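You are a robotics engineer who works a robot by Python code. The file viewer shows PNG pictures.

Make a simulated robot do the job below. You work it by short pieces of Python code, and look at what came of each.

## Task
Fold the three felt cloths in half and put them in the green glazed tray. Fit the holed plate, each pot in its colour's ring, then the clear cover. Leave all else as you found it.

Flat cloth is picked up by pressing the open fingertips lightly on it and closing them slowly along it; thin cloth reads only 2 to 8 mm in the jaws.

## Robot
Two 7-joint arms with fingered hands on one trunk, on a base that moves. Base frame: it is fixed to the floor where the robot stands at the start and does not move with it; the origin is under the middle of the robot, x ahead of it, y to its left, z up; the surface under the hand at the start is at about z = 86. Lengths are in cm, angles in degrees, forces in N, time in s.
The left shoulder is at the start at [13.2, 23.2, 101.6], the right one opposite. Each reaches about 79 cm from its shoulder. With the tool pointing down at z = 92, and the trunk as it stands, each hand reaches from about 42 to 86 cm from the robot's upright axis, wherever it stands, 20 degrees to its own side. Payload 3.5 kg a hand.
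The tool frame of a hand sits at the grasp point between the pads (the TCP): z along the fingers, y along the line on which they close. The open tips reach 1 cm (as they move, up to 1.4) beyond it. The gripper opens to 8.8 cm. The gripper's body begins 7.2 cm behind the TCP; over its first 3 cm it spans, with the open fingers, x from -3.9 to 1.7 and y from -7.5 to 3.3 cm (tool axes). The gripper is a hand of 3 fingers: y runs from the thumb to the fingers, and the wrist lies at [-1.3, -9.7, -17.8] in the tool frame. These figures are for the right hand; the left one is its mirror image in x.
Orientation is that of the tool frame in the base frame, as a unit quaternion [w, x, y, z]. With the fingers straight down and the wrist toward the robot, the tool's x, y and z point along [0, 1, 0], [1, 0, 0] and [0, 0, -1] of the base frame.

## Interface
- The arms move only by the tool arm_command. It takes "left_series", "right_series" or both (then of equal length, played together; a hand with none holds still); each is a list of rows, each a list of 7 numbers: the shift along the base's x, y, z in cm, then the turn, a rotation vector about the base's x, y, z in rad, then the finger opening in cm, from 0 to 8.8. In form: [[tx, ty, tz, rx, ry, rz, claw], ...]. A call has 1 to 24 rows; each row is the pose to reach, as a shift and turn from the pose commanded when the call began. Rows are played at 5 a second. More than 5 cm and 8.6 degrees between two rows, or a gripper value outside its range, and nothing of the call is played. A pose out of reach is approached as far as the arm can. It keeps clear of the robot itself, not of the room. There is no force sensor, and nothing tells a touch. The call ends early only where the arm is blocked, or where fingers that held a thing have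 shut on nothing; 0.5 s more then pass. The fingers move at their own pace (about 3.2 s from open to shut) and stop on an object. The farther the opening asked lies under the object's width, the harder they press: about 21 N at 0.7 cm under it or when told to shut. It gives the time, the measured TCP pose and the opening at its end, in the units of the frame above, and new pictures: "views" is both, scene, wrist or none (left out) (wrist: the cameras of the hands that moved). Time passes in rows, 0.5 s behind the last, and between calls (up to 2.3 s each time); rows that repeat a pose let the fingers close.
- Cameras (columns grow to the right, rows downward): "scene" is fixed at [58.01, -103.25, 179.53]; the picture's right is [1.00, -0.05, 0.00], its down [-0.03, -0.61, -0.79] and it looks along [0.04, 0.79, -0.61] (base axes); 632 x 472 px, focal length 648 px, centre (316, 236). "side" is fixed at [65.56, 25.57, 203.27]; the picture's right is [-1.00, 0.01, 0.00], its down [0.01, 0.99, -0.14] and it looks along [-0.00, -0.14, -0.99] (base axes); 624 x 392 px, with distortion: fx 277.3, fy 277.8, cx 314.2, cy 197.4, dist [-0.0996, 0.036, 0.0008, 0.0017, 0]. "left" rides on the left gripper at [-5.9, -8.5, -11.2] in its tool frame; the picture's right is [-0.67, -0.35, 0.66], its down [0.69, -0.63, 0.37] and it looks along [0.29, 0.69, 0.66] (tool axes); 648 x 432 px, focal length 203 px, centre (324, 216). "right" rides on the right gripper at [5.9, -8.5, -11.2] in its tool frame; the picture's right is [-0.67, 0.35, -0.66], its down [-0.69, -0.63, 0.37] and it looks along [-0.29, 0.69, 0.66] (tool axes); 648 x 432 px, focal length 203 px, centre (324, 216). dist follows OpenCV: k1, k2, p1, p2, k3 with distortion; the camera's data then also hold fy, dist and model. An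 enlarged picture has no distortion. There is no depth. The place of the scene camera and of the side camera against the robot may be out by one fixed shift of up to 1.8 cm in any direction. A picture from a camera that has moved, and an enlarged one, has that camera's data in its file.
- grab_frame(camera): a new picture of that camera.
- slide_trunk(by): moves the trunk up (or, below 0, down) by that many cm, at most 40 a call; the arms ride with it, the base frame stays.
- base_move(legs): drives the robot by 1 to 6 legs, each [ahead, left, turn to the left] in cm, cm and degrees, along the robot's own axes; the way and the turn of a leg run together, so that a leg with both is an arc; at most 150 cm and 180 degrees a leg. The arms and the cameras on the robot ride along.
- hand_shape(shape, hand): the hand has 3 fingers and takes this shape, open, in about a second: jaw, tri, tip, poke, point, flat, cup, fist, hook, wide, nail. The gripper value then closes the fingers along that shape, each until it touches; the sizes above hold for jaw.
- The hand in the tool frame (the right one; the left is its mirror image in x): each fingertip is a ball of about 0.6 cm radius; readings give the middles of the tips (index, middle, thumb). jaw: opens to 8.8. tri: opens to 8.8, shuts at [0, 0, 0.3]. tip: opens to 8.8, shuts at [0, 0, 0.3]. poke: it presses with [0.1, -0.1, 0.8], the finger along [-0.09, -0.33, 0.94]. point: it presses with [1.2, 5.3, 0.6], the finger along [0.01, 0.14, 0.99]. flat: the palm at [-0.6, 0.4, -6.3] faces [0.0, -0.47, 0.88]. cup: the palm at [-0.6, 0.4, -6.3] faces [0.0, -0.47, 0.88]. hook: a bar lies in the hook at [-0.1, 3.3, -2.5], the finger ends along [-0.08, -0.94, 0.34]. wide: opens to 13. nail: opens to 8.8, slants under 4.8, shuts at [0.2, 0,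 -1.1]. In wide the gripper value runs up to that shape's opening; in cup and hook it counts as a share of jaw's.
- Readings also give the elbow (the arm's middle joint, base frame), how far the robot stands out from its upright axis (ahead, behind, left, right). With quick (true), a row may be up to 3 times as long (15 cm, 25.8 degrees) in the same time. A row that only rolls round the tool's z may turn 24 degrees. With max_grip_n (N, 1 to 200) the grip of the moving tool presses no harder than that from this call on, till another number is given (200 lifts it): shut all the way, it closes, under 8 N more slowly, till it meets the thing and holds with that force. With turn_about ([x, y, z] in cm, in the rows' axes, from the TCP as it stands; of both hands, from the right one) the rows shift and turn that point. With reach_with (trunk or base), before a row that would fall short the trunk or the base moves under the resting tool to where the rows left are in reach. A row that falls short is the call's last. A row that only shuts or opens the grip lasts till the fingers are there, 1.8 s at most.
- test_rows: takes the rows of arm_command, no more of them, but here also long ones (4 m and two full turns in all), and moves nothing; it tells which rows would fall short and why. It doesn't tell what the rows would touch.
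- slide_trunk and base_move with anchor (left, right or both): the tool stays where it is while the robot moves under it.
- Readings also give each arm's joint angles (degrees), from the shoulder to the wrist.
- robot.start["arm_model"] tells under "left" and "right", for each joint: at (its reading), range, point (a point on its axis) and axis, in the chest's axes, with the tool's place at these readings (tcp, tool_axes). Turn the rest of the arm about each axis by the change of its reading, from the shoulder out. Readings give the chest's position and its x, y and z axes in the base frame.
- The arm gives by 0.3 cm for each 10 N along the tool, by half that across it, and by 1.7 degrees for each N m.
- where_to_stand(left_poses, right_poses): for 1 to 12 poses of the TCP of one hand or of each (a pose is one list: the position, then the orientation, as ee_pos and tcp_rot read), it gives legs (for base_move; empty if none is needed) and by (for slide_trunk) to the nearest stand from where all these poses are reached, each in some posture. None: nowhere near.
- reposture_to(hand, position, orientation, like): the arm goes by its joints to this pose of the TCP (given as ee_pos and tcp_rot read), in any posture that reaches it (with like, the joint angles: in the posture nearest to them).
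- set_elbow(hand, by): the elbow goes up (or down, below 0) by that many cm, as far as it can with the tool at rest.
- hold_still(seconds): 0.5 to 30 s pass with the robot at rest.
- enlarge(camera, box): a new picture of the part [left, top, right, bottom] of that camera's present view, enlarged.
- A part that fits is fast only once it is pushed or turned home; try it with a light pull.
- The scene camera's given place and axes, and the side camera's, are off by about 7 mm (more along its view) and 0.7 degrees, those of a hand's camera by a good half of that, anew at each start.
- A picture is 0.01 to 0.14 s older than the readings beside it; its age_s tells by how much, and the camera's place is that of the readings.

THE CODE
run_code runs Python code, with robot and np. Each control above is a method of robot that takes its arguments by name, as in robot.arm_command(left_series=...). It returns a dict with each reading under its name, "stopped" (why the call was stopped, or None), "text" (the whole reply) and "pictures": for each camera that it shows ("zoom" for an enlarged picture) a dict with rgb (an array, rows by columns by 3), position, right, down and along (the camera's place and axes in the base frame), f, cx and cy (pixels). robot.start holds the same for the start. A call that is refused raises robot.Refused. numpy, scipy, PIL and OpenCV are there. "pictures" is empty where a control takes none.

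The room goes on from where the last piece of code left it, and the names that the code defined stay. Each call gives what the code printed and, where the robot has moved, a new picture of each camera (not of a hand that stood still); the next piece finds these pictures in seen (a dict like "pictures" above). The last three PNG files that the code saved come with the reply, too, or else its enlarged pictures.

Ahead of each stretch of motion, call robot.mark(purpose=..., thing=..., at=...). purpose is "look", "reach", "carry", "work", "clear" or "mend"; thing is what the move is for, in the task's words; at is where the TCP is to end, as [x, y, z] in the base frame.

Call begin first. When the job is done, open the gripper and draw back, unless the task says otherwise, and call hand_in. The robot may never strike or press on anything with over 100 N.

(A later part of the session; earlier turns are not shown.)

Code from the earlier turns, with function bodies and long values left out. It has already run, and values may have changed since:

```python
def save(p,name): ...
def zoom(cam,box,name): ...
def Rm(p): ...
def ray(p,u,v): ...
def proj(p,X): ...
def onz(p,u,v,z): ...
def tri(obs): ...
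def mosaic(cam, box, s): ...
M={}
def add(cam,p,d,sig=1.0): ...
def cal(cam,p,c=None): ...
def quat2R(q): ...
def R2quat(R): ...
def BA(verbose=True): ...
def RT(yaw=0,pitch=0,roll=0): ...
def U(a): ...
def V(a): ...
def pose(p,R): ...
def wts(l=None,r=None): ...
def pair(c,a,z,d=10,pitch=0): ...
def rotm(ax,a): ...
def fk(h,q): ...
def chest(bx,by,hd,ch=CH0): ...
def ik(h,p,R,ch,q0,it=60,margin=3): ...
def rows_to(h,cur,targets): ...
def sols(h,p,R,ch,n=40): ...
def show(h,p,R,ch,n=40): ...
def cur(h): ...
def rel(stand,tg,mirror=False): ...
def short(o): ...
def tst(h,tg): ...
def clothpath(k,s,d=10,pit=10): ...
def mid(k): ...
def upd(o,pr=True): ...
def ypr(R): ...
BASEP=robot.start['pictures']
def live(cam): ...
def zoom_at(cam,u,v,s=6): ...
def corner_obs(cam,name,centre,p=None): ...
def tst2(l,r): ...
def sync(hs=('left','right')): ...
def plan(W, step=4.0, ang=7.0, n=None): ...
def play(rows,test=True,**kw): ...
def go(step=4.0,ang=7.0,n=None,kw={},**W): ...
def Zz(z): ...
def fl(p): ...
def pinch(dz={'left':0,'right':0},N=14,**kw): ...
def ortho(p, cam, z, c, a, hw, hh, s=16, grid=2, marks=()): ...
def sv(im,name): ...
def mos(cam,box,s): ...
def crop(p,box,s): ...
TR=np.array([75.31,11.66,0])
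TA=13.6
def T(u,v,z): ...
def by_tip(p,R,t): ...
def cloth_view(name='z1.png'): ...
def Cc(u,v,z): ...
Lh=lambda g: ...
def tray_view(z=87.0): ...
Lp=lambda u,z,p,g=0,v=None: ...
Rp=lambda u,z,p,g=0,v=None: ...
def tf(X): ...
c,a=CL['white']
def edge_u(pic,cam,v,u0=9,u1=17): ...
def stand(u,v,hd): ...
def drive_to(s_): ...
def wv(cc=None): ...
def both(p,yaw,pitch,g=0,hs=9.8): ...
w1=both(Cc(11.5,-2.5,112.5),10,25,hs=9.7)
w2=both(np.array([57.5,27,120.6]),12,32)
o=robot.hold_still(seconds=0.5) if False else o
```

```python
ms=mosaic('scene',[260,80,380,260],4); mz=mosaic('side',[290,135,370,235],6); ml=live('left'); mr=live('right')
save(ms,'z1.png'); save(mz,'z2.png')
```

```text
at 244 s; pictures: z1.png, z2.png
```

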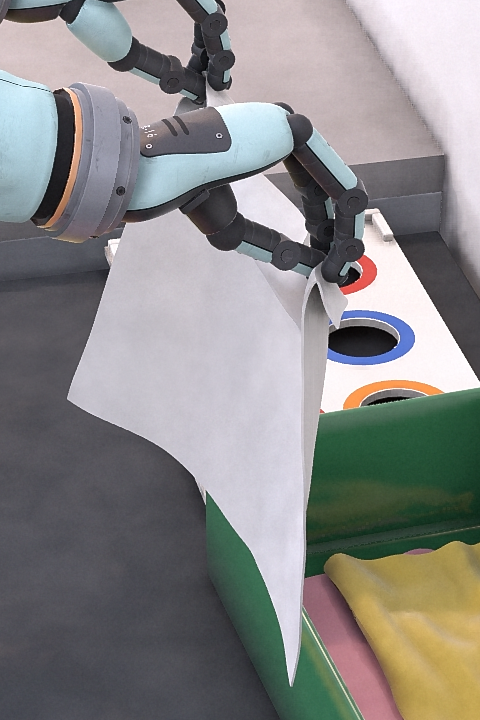

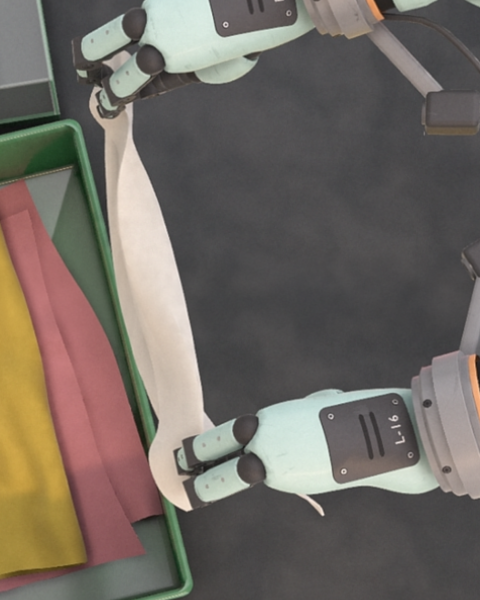

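```python
qs,qz,ql,qr=cal('scene',ms),cal('side',mz),cal('left',ml),cal('right',mr)
X,e=tri([(qs,67,400),(qz,323,515)]); print('left low',tf(X),e)
X,e=tri([(qs,291,686),(qr,132,432)]); print('right low',tf(X),e)
for z in(96,97,98): print(z,[tf(onz(qs,u,v,z)).round(1) for u,v in[(67,400),(130,428),(190,472),(250,548),(291,686)]])
X,e=tri([(qs,337,330),(qz,100,92)]); print('right flap corner',tf(X),e)
print(tf(cur('left')[0]),tf(cur('right')[0]))
save(mosaic('left',[240,150,648,432],2),'z1.png'); save(mosaic('right',[0,150,408,432],2),'z2.png')
```

```text
left low [-17.94  13.28 101.17] [0.05 0.05]
right low [-12.3  -10.37  97.39] [0.1 0.1]
96 [array([-16.2,  21.5,  96. ]), array([-13.4,  17.4,  96. ]), array([-11.4,  11.8,  96. ]), array([-10.3,   3.6,  96. ]), array([-11.9,  -8.7,  96. ])]
97 [array([-16.6,  19.9,  97. ]), array([-13.8,  15.8,  97. ]), array([-11.8,  10.4,  97. ]), array([-10.7,   2.2,  97. ]), array([-12.2,  -9.9,  97. ])]
98 [array([-16.9,  18.3,  98. ]), array([-14.2,  14.3,  98. ]), array([-12.2,   8.9,  98. ]), array([-11.1,   0.9,  98. ]), array([-12.6, -11.2,  98. ])]
right flap corner [-10.32 -10.46 117.61] [0.05 0.05]
[-10.93  10.15 120.68] [-10.88  -9.41 120.81]
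at 244 s; pictures: z1.png, z2.png
```

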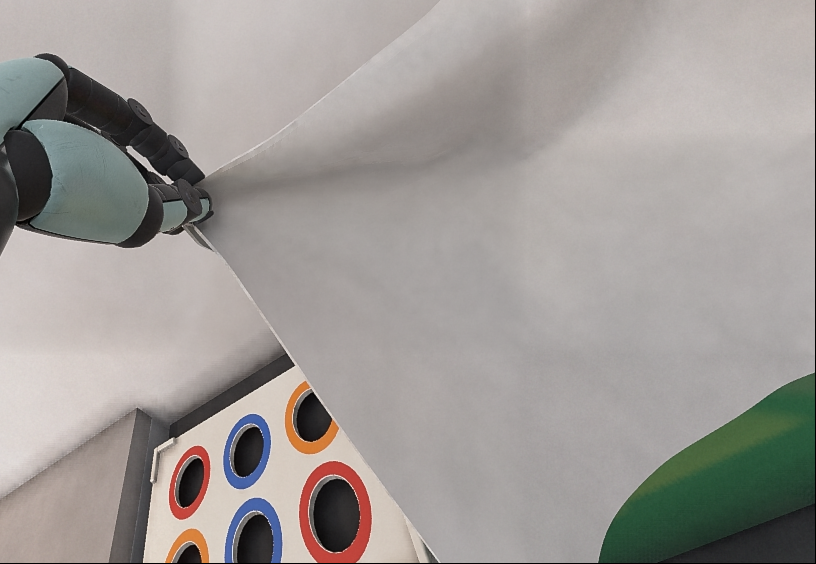

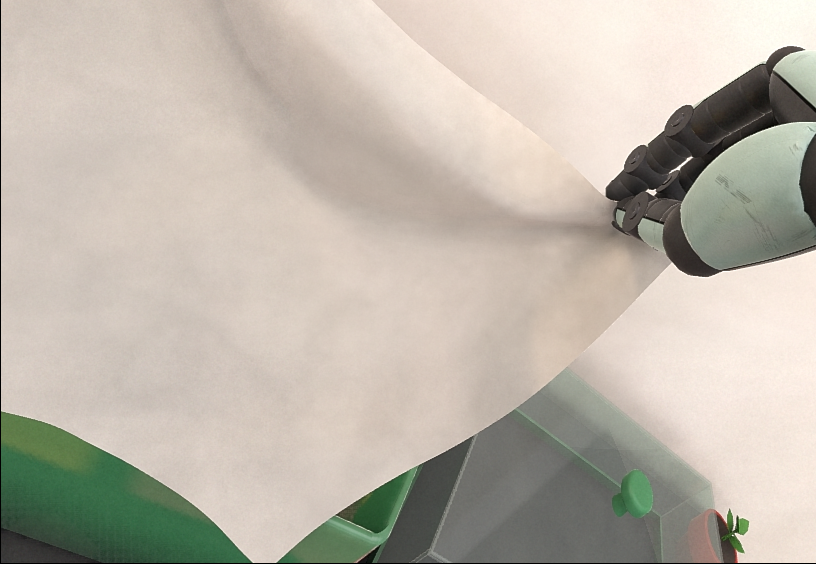

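```python
print(M.keys())
im=ortho(M['side'],'side',86.1,np.array([42,35,0]),a,34,20,s=14,grid=2); sv(im,'z1.png')
u,v=proj(cal('scene',BASEP['scene']),T(-10,10,118))[0]; save(zoom_at('scene',u,v,6),'z2.png')
u,v=proj(cal('side',BASEP['side']),T(-10,10,118))[0]; z=zoom_at('side',u,v,6); sv(ortho(z,'side',118,T(-10,8,0),TA,8,6,s=40,grid=1),'z3.png')
```

```text
dict_keys(['side', 'scene', 'left', 'right', 'floor', 'L2', 'R2'])
at 244 s; pictures: z1.png, z2.png, z3.png
```

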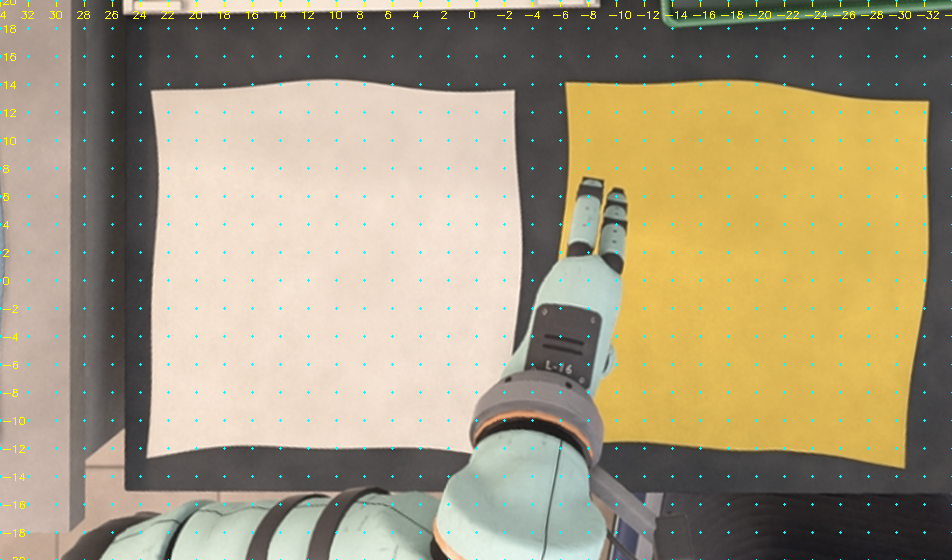

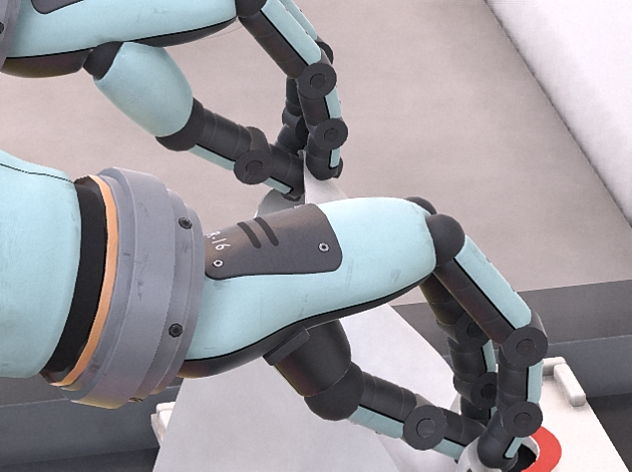

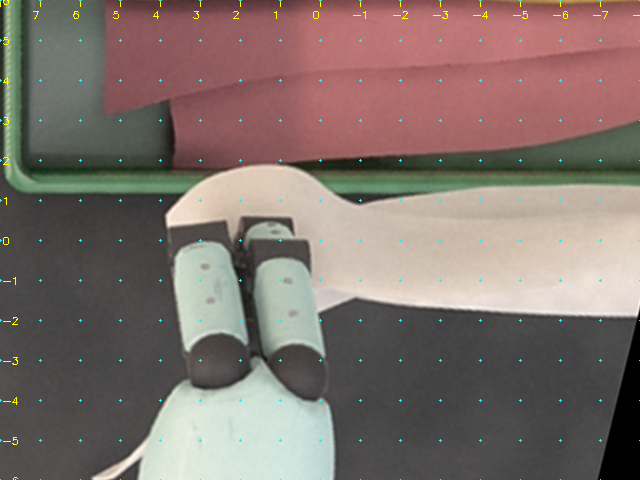

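```python
vl,vr=10.9,-10.7
robot.mark(purpose="carry",thing="white felt cloth",at=[float(x) for x in T(3,0,118)])
o=go(left=[Lp(-4,119.2,39),Lp(3.5,117.0,44)],right=[Rp(-4,120.8,37),Rp(3,119.4,40)],n=[4,5])
ms=mosaic('scene',[300,90,440,290],3.4); mz=mosaic('side',[255,135,345,245],5); ml=live('left'); mr=live('right')
save(ms,'z1.png'); save(mz,'z2.png')
```

```text
t 246.3 stopped None base [0.75, 14.93, 8.7] chest [7.96, 15.6, 101.03]
  left [76.18, 22.83, 116.95] ypr [13.  43.9  0.4] g 0.0 elbow [38.5, 39.3, 112.6] q [127.0, 24.5, -61.6, 55.4, 50.8, -86.1, 88.9]
  right [80.8, 2.26, 119.38] ypr [13.4 40.   0.3] g 0.0 elbow [43.0, -18.5, 111.9] q [116.9, 64.0, -55.7, 69.3, 75.0, -62.9, 50.8]
   ["left joints allow a turn about the tool's z of: [80.0, -20.0]", "right joints allow a turn about the tool's z of: [80.0, -50.0]"]
    left rows 9 cmd [ 76.15  23.08 117.  ] err [ 0.03 -0.25 -0.05] tips [[-0.53, 1.07, 0.34], [0.91, -0.06, 0.06], [-0.18, 0.13, 0.16]]
    right rows 9 cmd [ 80.74   1.97 119.4 ] err [ 0.06  0.29 -0.02] tips [[0.71, 0.41, 0.28], [-0.94, 0.44, 0.23], [-0.05, -0.23, 0.2]]
at 247 s; pictures: scene, right, left, side, z1.png, z2.png
```

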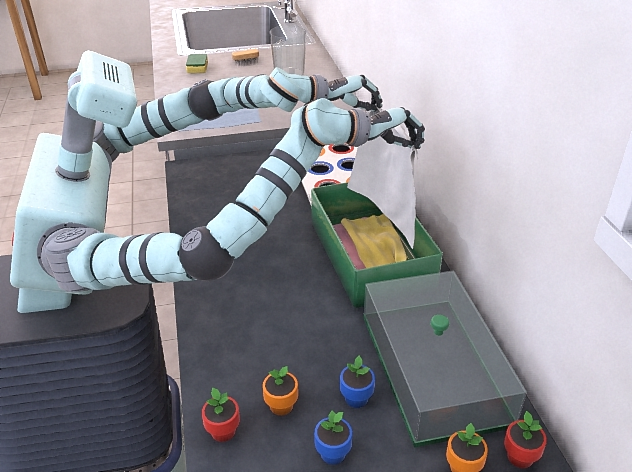

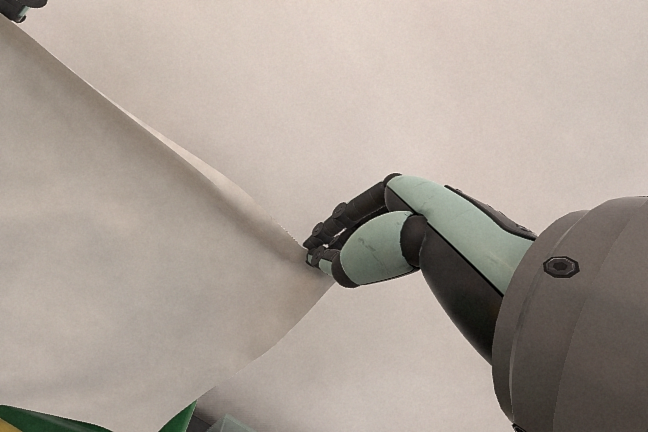

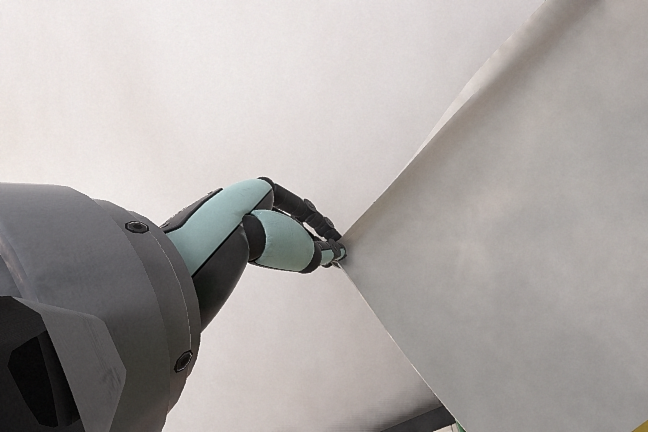

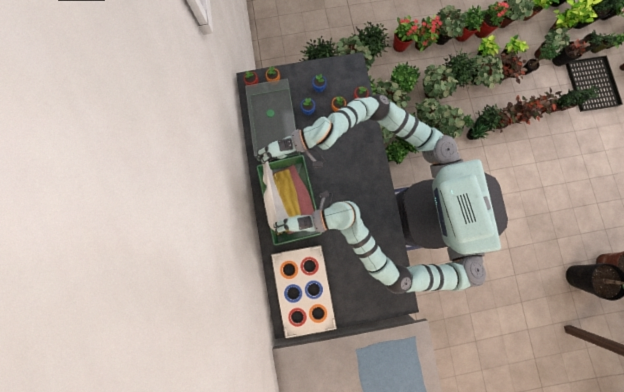

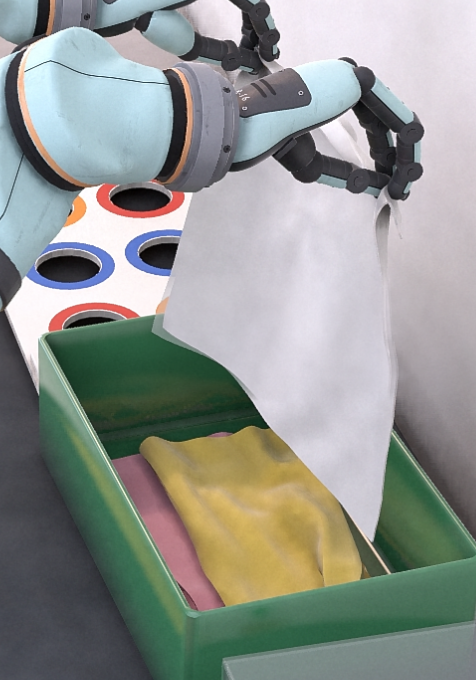

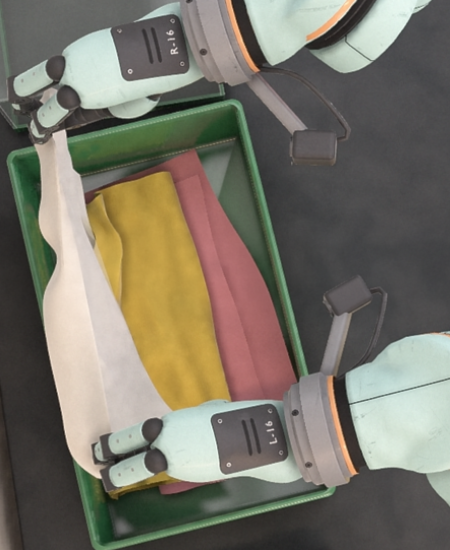

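```python
ms=mosaic('scene',[330,150,440,270],5); mz=mosaic('side',[255,135,345,245],6); ml=live('left'); mr=live('right')
save(ms,'z1.png'); save(mz,'z2.png')
qs,qz,ql,qr=cal('scene',ms),cal('side',mz),cal('left',ml),cal('right',mr)
print(tf(cur('left')[0]),tf(cur('right')[0]))
```

```text
[  3.47  10.65 116.95] [  3.13 -10.43 119.38]
at 248 s; pictures: z1.png, z2.png
```

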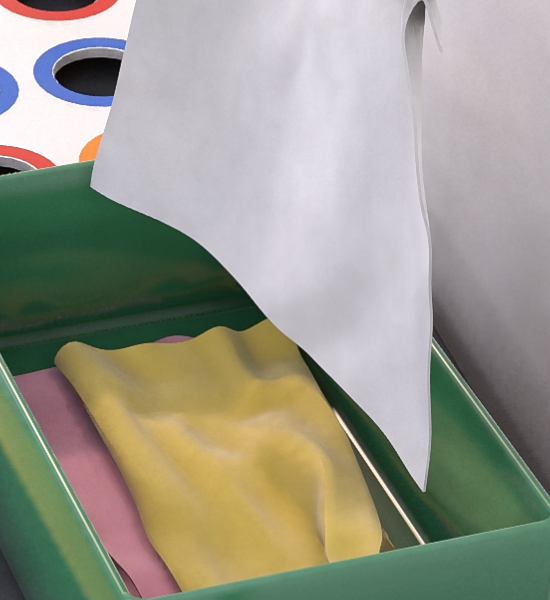

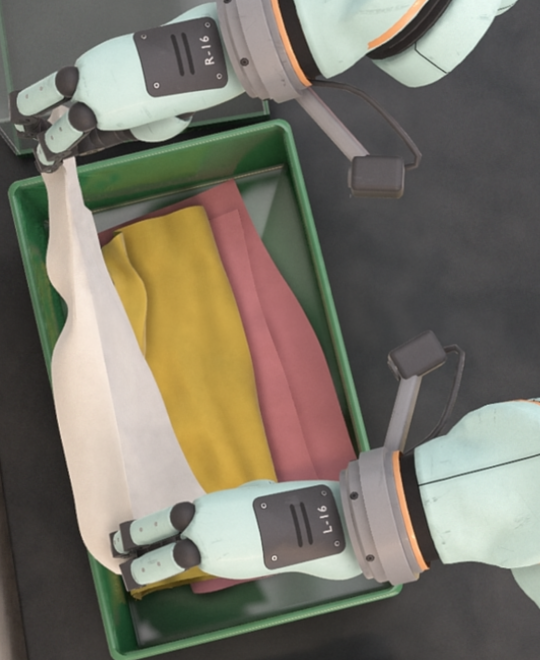

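```python
for z in(94.5,95.5,96.5): print(z,[tf(onz(qs,u,v,z)).round(1).tolist() for u,v in[(91,186),(140,212),(195,240),(270,320),(330,380),(380,425),(424,491)]])
for z in(95.5,): print(z,[tf(onz(qz,u,v,z)).round(1).tolist() for u,v in[(205,490),(180,440),(148,370),(120,290),(100,240),(80,180)]])
print(tst2([Lp(9.5,112,46),Lp(11,108.5,46)],[Rp(7,114.5,42),Rp(7.3,111,42)]))
```

```text
94.5 [[-0.2, 15.6, 94.5], [1.3, 12.8, 94.5], [2.9, 9.8, 94.5], [3.9, 2.7, 94.5], [4.7, -2.4, 94.5], [5.5, -6.1, 94.5], [5.5, -10.9, 94.5]]
95.5 [[-0.7, 14.1, 95.5], [0.7, 11.3, 95.5], [2.4, 8.4, 95.5], [3.3, 1.4, 95.5], [4.1, -3.6, 95.5], [4.9, -7.3, 95.5], [4.9, -12.0, 95.5]]
96.5 [[-1.3, 12.7, 96.5], [0.2, 9.9, 96.5], [1.8, 7.0, 96.5], [2.7, 0.0, 96.5], [3.5, -4.9, 96.5], [4.3, -8.5, 96.5], [4.3, -13.2, 96.5]]
95.5 [[1.4, 6.6, 95.5], [2.2, 3.1, 95.5], [3.2, -1.8, 95.5], [3.8, -7.4, 95.5], [4.3, -10.9, 95.5], [4.7, -15.1, 95.5]]
every row is in reach
at 248 s; pictures: scene, side
```

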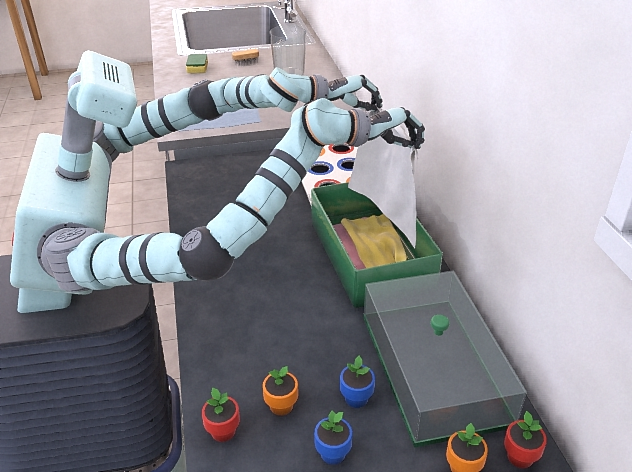

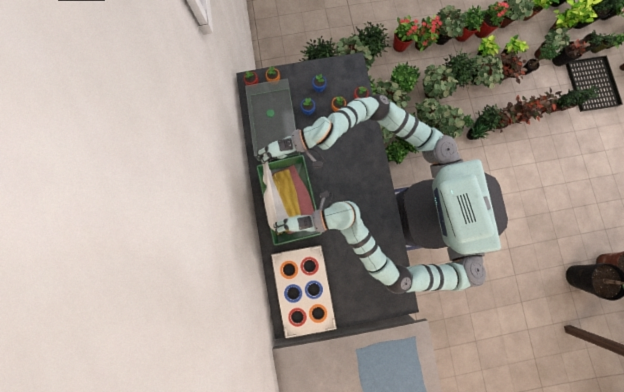

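```python
def Ly(u,z,p,v,y=0,g=0): return (T(u,v,z),RT(TA+y,p),g)
robot.mark(purpose="work",thing="white felt cloth, fold into the green tray",at=[float(x) for x in T(7.8,0,110.5)])
o=go(left=[Ly(8.3,113.5,46,10.2,-6),Ly(10.1,109.0,46,10.15,-9)],right=[Ly(4.8,116.4,41,-10.0,-3),Ly(5.3,112.2,41,-9.9,-5)],n=[4,5])
ms=mosaic('scene',[335,170,445,280],5); mz=mosaic('side',[250,135,340,245],6); ml=live('left'); mr=live('right')
save(ms,'z1.png'); save(mz,'z2.png')
qs,qz,ql,qr=cal('scene',ms),cal('side',mz),cal('left',ml),cal('right',mr)
```

```text
t 250.5 stopped None base [0.75, 14.93, 8.7] chest [8.14, 15.63, 100.77]
  left [82.87, 23.88, 108.84] ypr [ 4.3 45.9  0.4] g 0.0 elbow [39.8, 39.8, 108.2] q [120.3, 23.4, -68.1, 46.3, 40.2, -57.9, 82.0]
  right [82.88, 3.41, 112.07] ypr [ 8.6 40.8  0.3] g 0.0 elbow [44.0, -18.7, 108.8] q [110.8, 63.2, -59.8, 75.3, 60.5, -60.1, 65.8]
   ["left joints allow a turn about the tool's z of: [30.0, -20.0]", "right joints allow a turn about the tool's z of: [80.0, -70.0]"]
    left rows 9 cmd [ 82.74  23.9  109.  ] err [ 0.13 -0.02 -0.16] tips [[-0.5, 1.2, 0.3], [0.91, -0.06, 0.06], [-0.23, 0.09, 0.18]]
    right rows 9 cmd [ 82.79   3.28 112.2 ] err [ 0.09  0.13 -0.13] tips [[0.71, 0.41, 0.28], [-0.99, 0.34, 0.26], [-0.05, -0.23, 0.2]]
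at 251 s; pictures: scene, right, left, side, z1.png, z2.png
```

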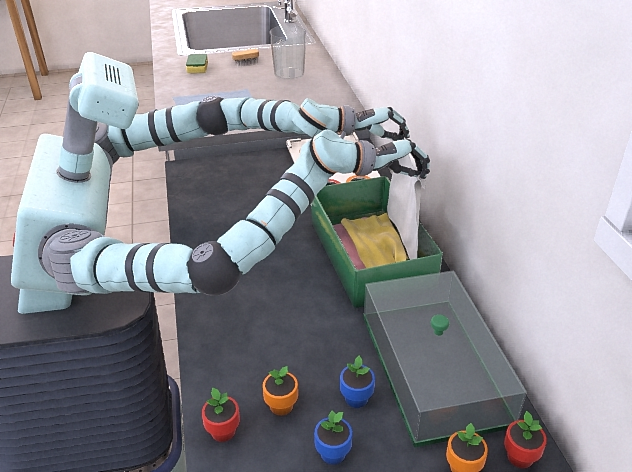

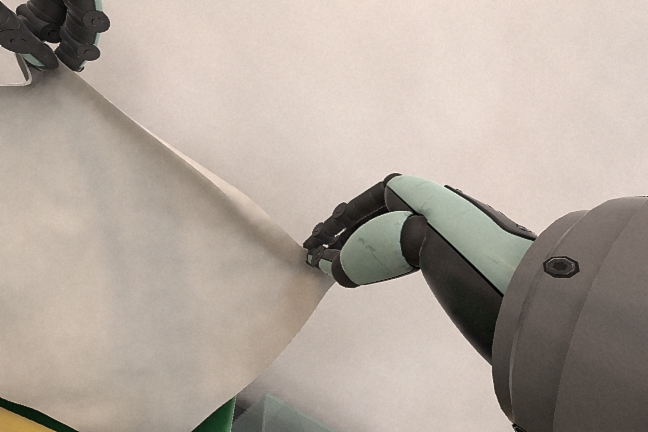

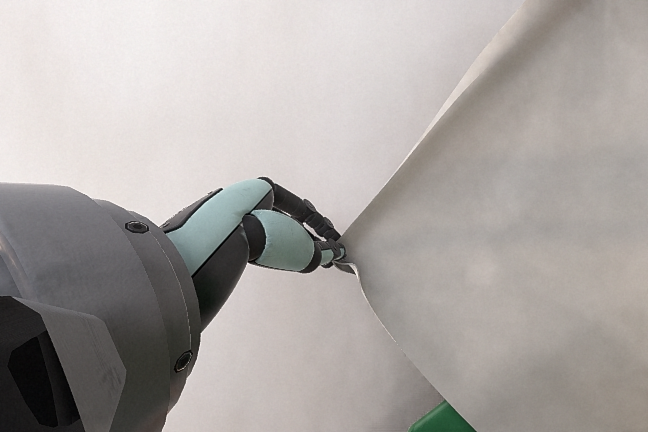

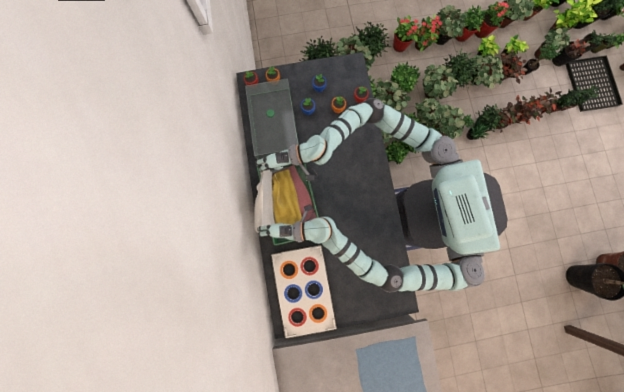

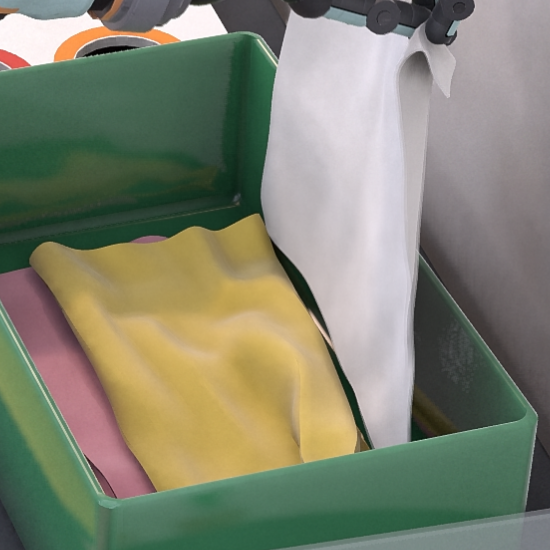

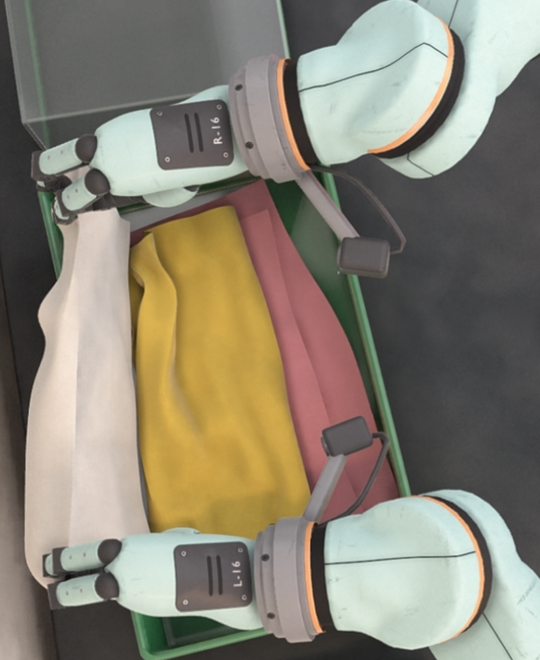

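```python
for z in(87.5,88.3,89): print(z,[tf(onz(qs,u,v,z)).round(1).tolist() for u,v in[(263,215),(270,238),(300,275),(330,340),(372,445)]])
sv(ortho(mosaic('right',[0,330,330,432],2),'right',88.3,TR,TA,17,11,s=20),'z1.png')
sv(ortho(mz,'side',88.3,TR,TA,18,12,s=20),'z2.png')
```

```text
87.5 [[8.9, 12.1, 87.5], [8.5, 10.2, 87.5], [8.7, 6.9, 87.5], [8.1, 1.7, 87.5], [6.9, -6.0, 87.5]]
88.3 [[8.4, 11.0, 88.3], [8.0, 9.1, 88.3], [8.3, 5.9, 88.3], [7.7, 0.8, 88.3], [6.5, -6.9, 88.3]]
89 [[8.0, 10.1, 89.0], [7.6, 8.2, 89.0], [7.9, 5.0, 89.0], [7.3, -0.1, 89.0], [6.1, -7.7, 89.0]]
at 251 s; pictures: z1.png, z2.png
```

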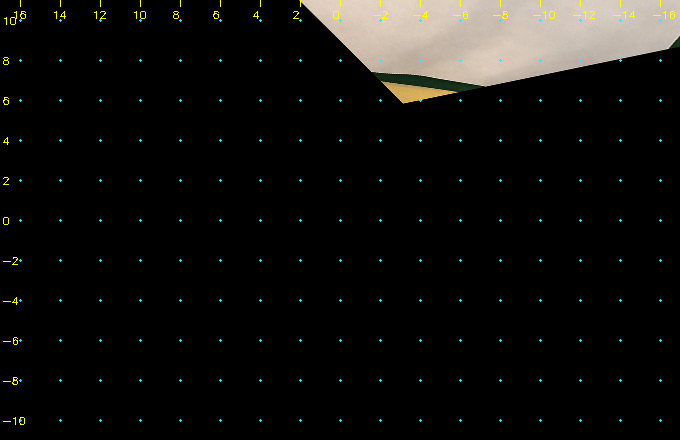

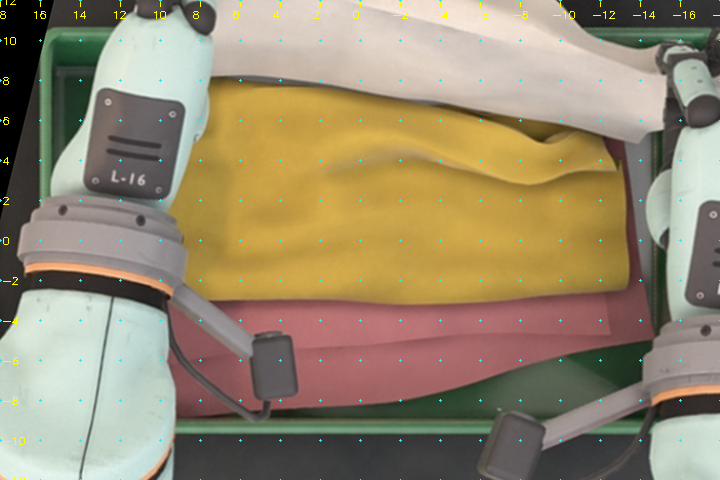

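```python
robot.mark(purpose="work",thing="white felt cloth, fold into the green tray",at=[float(x) for x in T(-7,0,97.5)])
L=[Ly(7.6,107.6,44,10.3,-8),Ly(4.2,106.3,38,10.4,-6),Ly(0,103.0,28,10.45,-4),Ly(-4.5,98.7,15,10.45,-2),Ly(-6.8,96.3,4,10.45,0)]
R=[Ly(4.6,110.8,40,-10.1,-4),Ly(2.6,109.4,36,-10.2,-3),Ly(-1,105.9,27,-10.25,-2),Ly(-5,101.8,15,-10.25,-1),Ly(-7.4,99.2,4,-10.25,0)]
o=go(left=L,right=R,n=[3,3,4,4,4])
tray_view(88); save(mosaic('scene',[315,160,440,280],4.4),'z3.png')
```

```text
t 255.0 stopped None base [0.75, 14.93, 8.7] chest [8.0, 15.61, 100.95]
  left [66.27, 20.15, 96.18] ypr [13.4  4.  -0.1] g 0.0 elbow [40.0, 42.4, 106.0] q [113.9, 26.4, -60.4, 73.4, 90.1, -114.2, 108.2]
  right [70.6, 0.08, 99.15] ypr [13.7  4.2 -0.1] g 0.0 elbow [40.7, -24.0, 109.0] q [108.2, 74.9, -65.1, 91.7, 102.4, -85.1, 64.6]
   ["left joints allow a turn about the tool's z of: [100.0, -50.0]", "right joints allow a turn about the tool's z of: [110.0, -90.0]"]
    left rows 18 cmd [66.24 20.22 96.3 ] err [ 0.03 -0.07 -0.12] tips [[-0.5, 1.2, 0.3], [0.92, -0.15, -0.04], [-0.23, 0.09, 0.18]]
    right rows 18 cmd [70.53 -0.04 99.2 ] err [ 0.07  0.12 -0.05] tips [[0.71, 0.41, 0.28], [-1.02, 0.36, 0.28], [-0.04, -0.04, 0.11]]
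at 255 s; pictures: scene, right, left, side, z1.png, z2.png, z3.png
```

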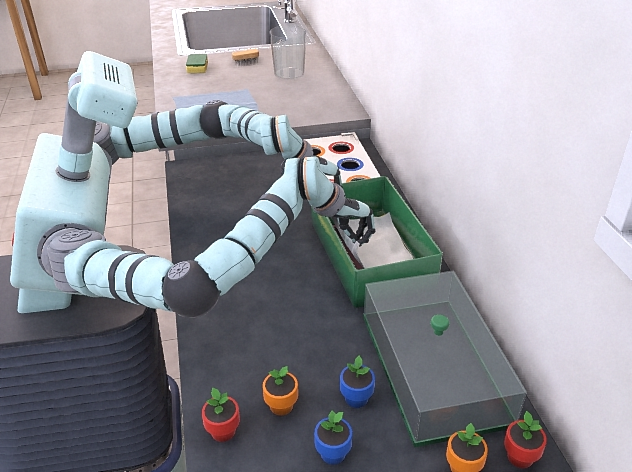

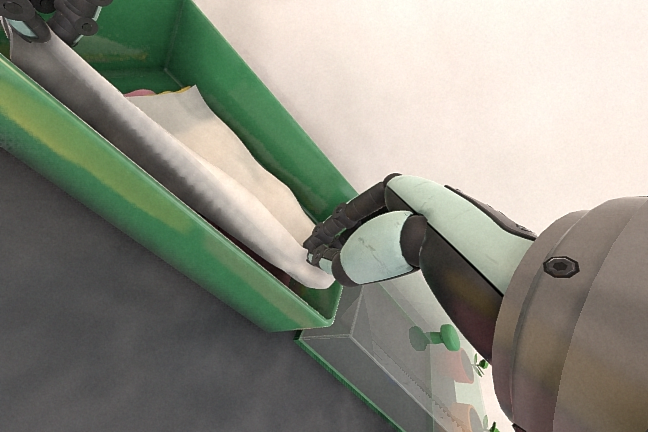

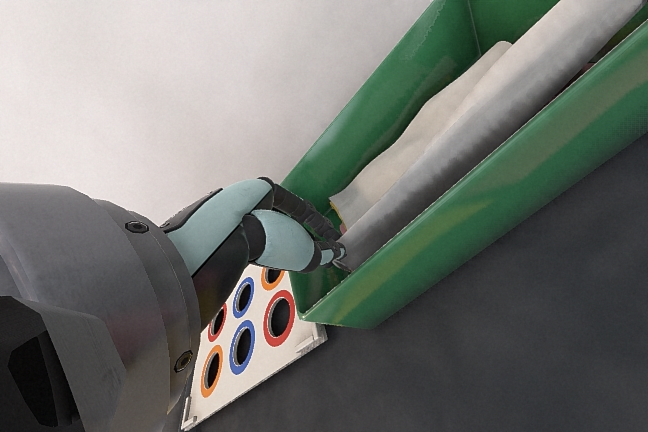

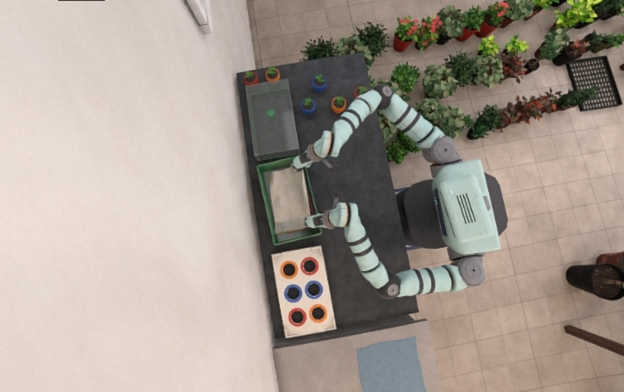

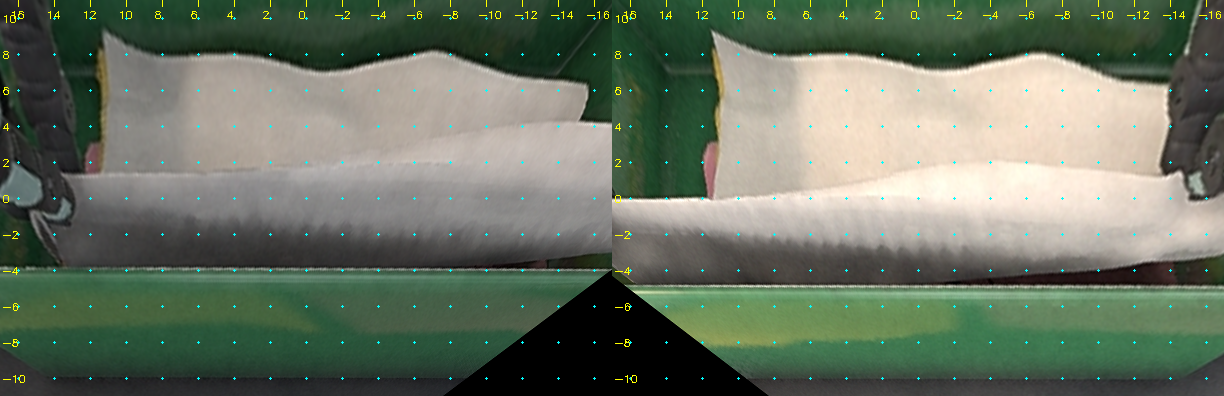

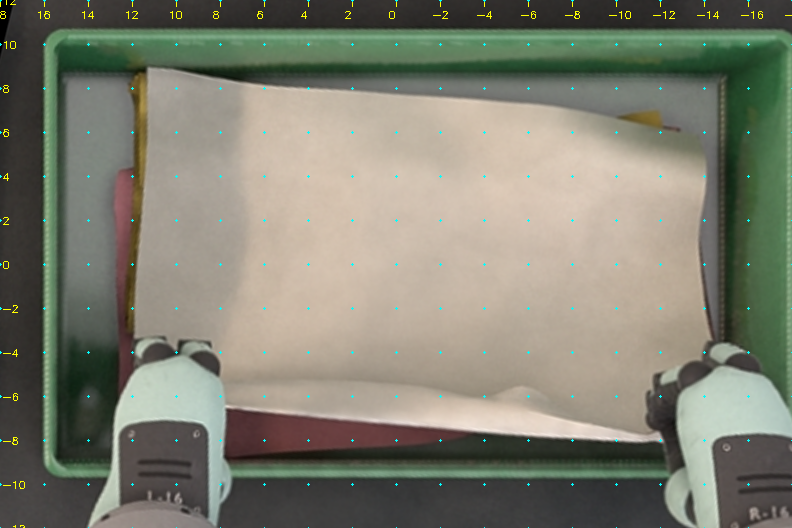

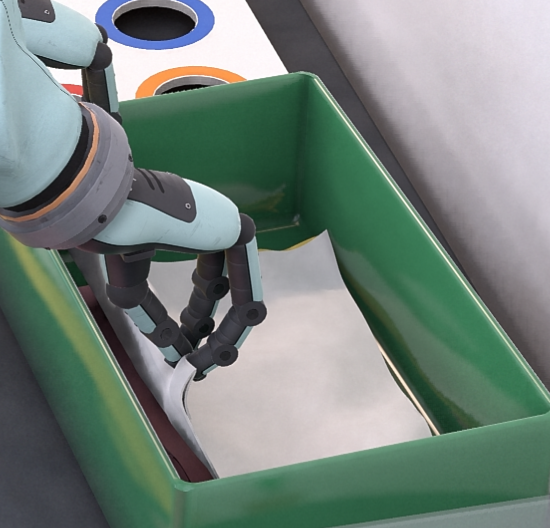

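```python
robot.mark(purpose="work",thing="white felt cloth, fold into the green tray",at=[float(x) for x in T(-0.8,0,94.5)])
L=[Ly(-3.6,96.1,15,10.3),Ly(-0.3,93.8,22,10.1)]
R=[Ly(-4.8,98.3,15,-10.15),Ly(-1.2,95.3,23,-10.1)]
o=go(left=L,right=R,n=[3,4])
tray_view(90); save(mosaic('scene',[330,170,440,280],5),'z3.png')
```

```text
t 257.5 stopped None base [0.75, 14.93, 8.7] chest [8.0, 15.61, 100.95]
  left [72.74, 21.52, 93.71] ypr [13.4 22.1  0.1] g 0.0 elbow [40.3, 42.4, 103.0] q [109.4, 25.2, -66.2, 71.6, 61.7, -96.8, 104.4]
  right [76.61, 1.63, 95.25] ypr [13.5 22.8 -0.1] g 0.0 elbow [41.6, -24.2, 104.7] q [96.5, 72.3, -62.9, 93.8, 69.2, -61.9, 69.3]
   ["left joints allow a turn about the tool's z of: [100.0, -50.0]", "right joints allow a turn about the tool's z of: [90.0, -100.0]"]
    left rows 7 cmd [72.64 21.41 93.8 ] err [ 0.1   0.11 -0.09] tips [[-0.5, 1.2, 0.3], [0.88, -0.17, -0.08], [-0.29, 0.14, 0.08]]
    right rows 7 cmd [76.52  1.56 95.3 ] err [ 0.09  0.07 -0.05] tips [[0.71, 0.41, 0.28], [-1.02, 0.36, 0.28], [-0.04, -0.04, 0.11]]
at 258 s; pictures: scene, right, left, side, z1.png, z2.png, z3.png
```

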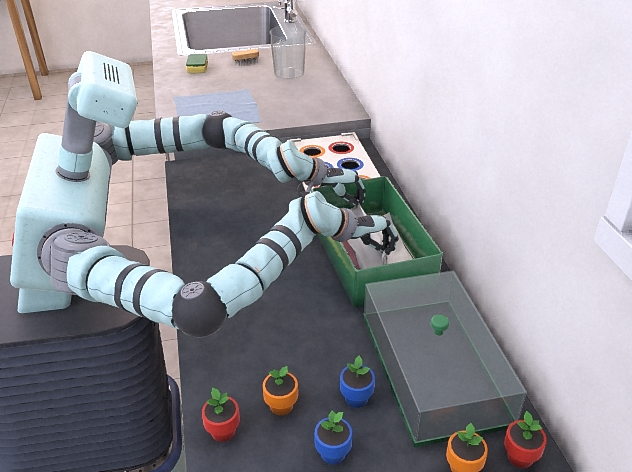

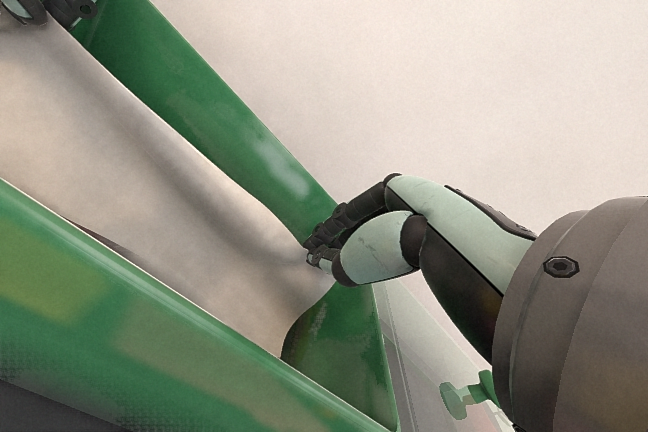

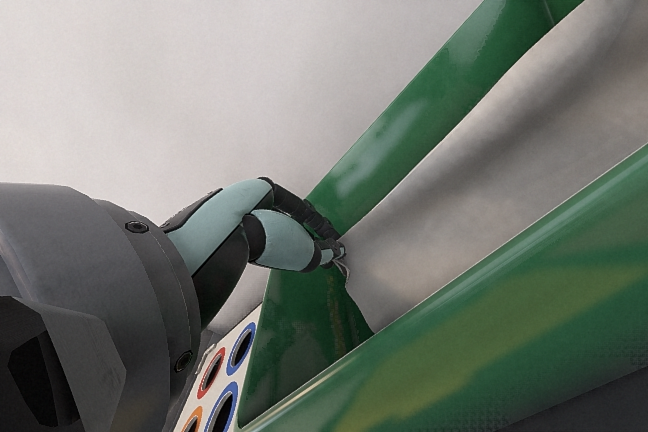

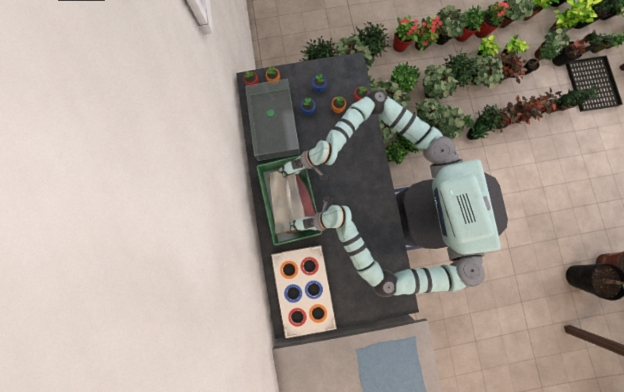

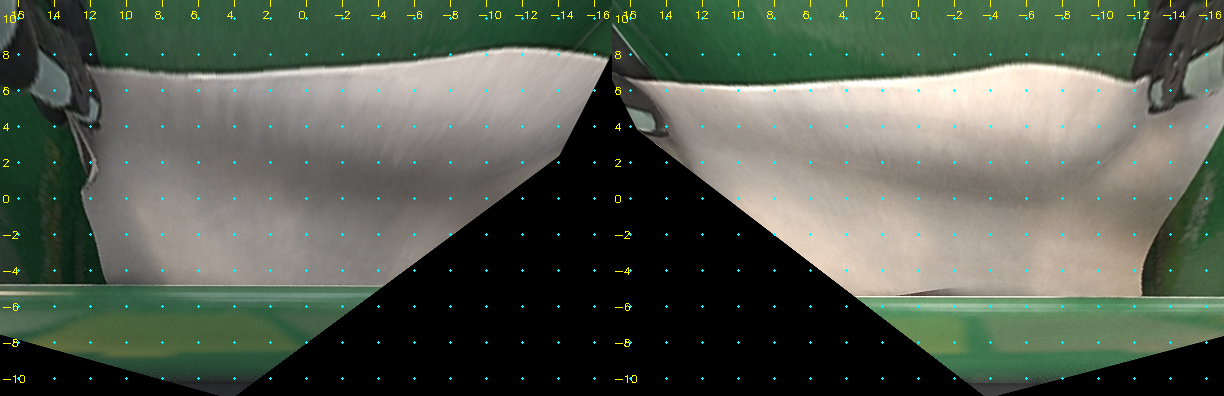

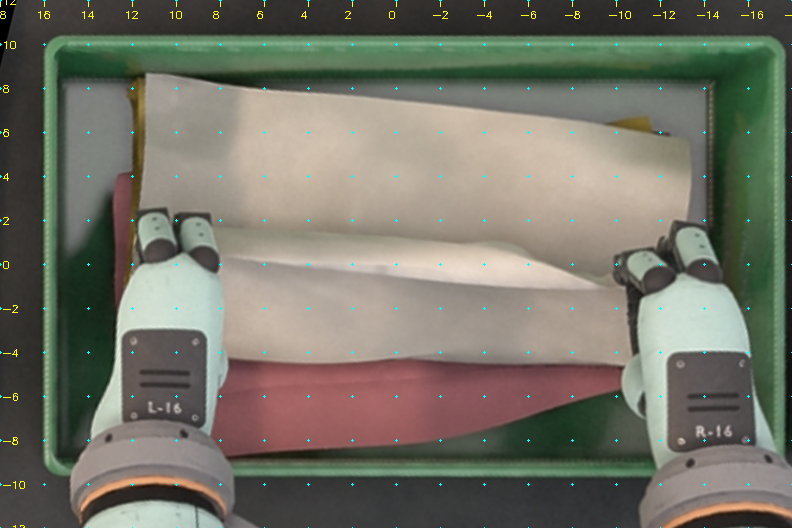

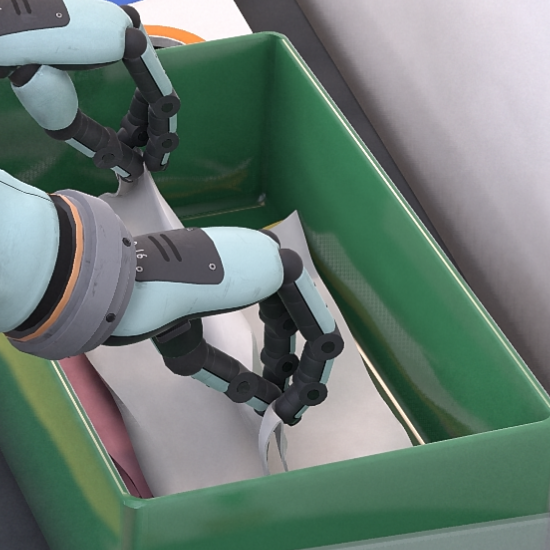

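```python
robot.mark(purpose="work",thing="white felt cloth, fold into the green tray",at=[float(x) for x in T(-0.8,0,94.2)])
o=go(left=[Ly(-0.2,93.9,24,8.7,6)],right=[Ly(-1.6,94.6,25,-9.7,-4)],n=[4])
tray_view(90); save(mosaic('scene',[330,170,440,280],5),'z3.png')
```

```text
t 259.1 stopped None base [0.75, 14.93, 8.7] chest [8.02, 15.59, 100.89]
  left [73.19, 20.15, 93.81] ypr [19.4 24.2 -0.1] g 0.0 elbow [40.4, 39.3, 103.0] q [111.1, 19.5, -66.9, 65.2, 60.3, -101.9, 110.7]
  right [76.17, 1.99, 94.6] ypr [ 9.4 24.9 -0.1] g 0.0 elbow [41.7, -24.1, 104.5] q [96.6, 72.1, -64.8, 97.4, 62.6, -65.5, 80.0]
   ["left joints allow a turn about the tool's z of: [100.0, -30.0]", "right joints allow a turn about the tool's z of: [60.0, -120.0]"]
    left rows 4 cmd [73.07 20.07 93.9 ] err [ 0.12  0.08 -0.09] tips [[-0.5, 1.2, 0.3], [0.88, -0.17, -0.08], [-0.3, 0.15, 0.01]]
    right rows 4 cmd [76.04  1.86 94.6 ] err [0.13 0.13 0.  ] tips [[0.71, 0.41, 0.28], [-1.02, 0.36, 0.28], [-0.04, -0.04, 0.11]]
at 259 s; pictures: scene, right, left, side, z1.png, z2.png, z3.png
```

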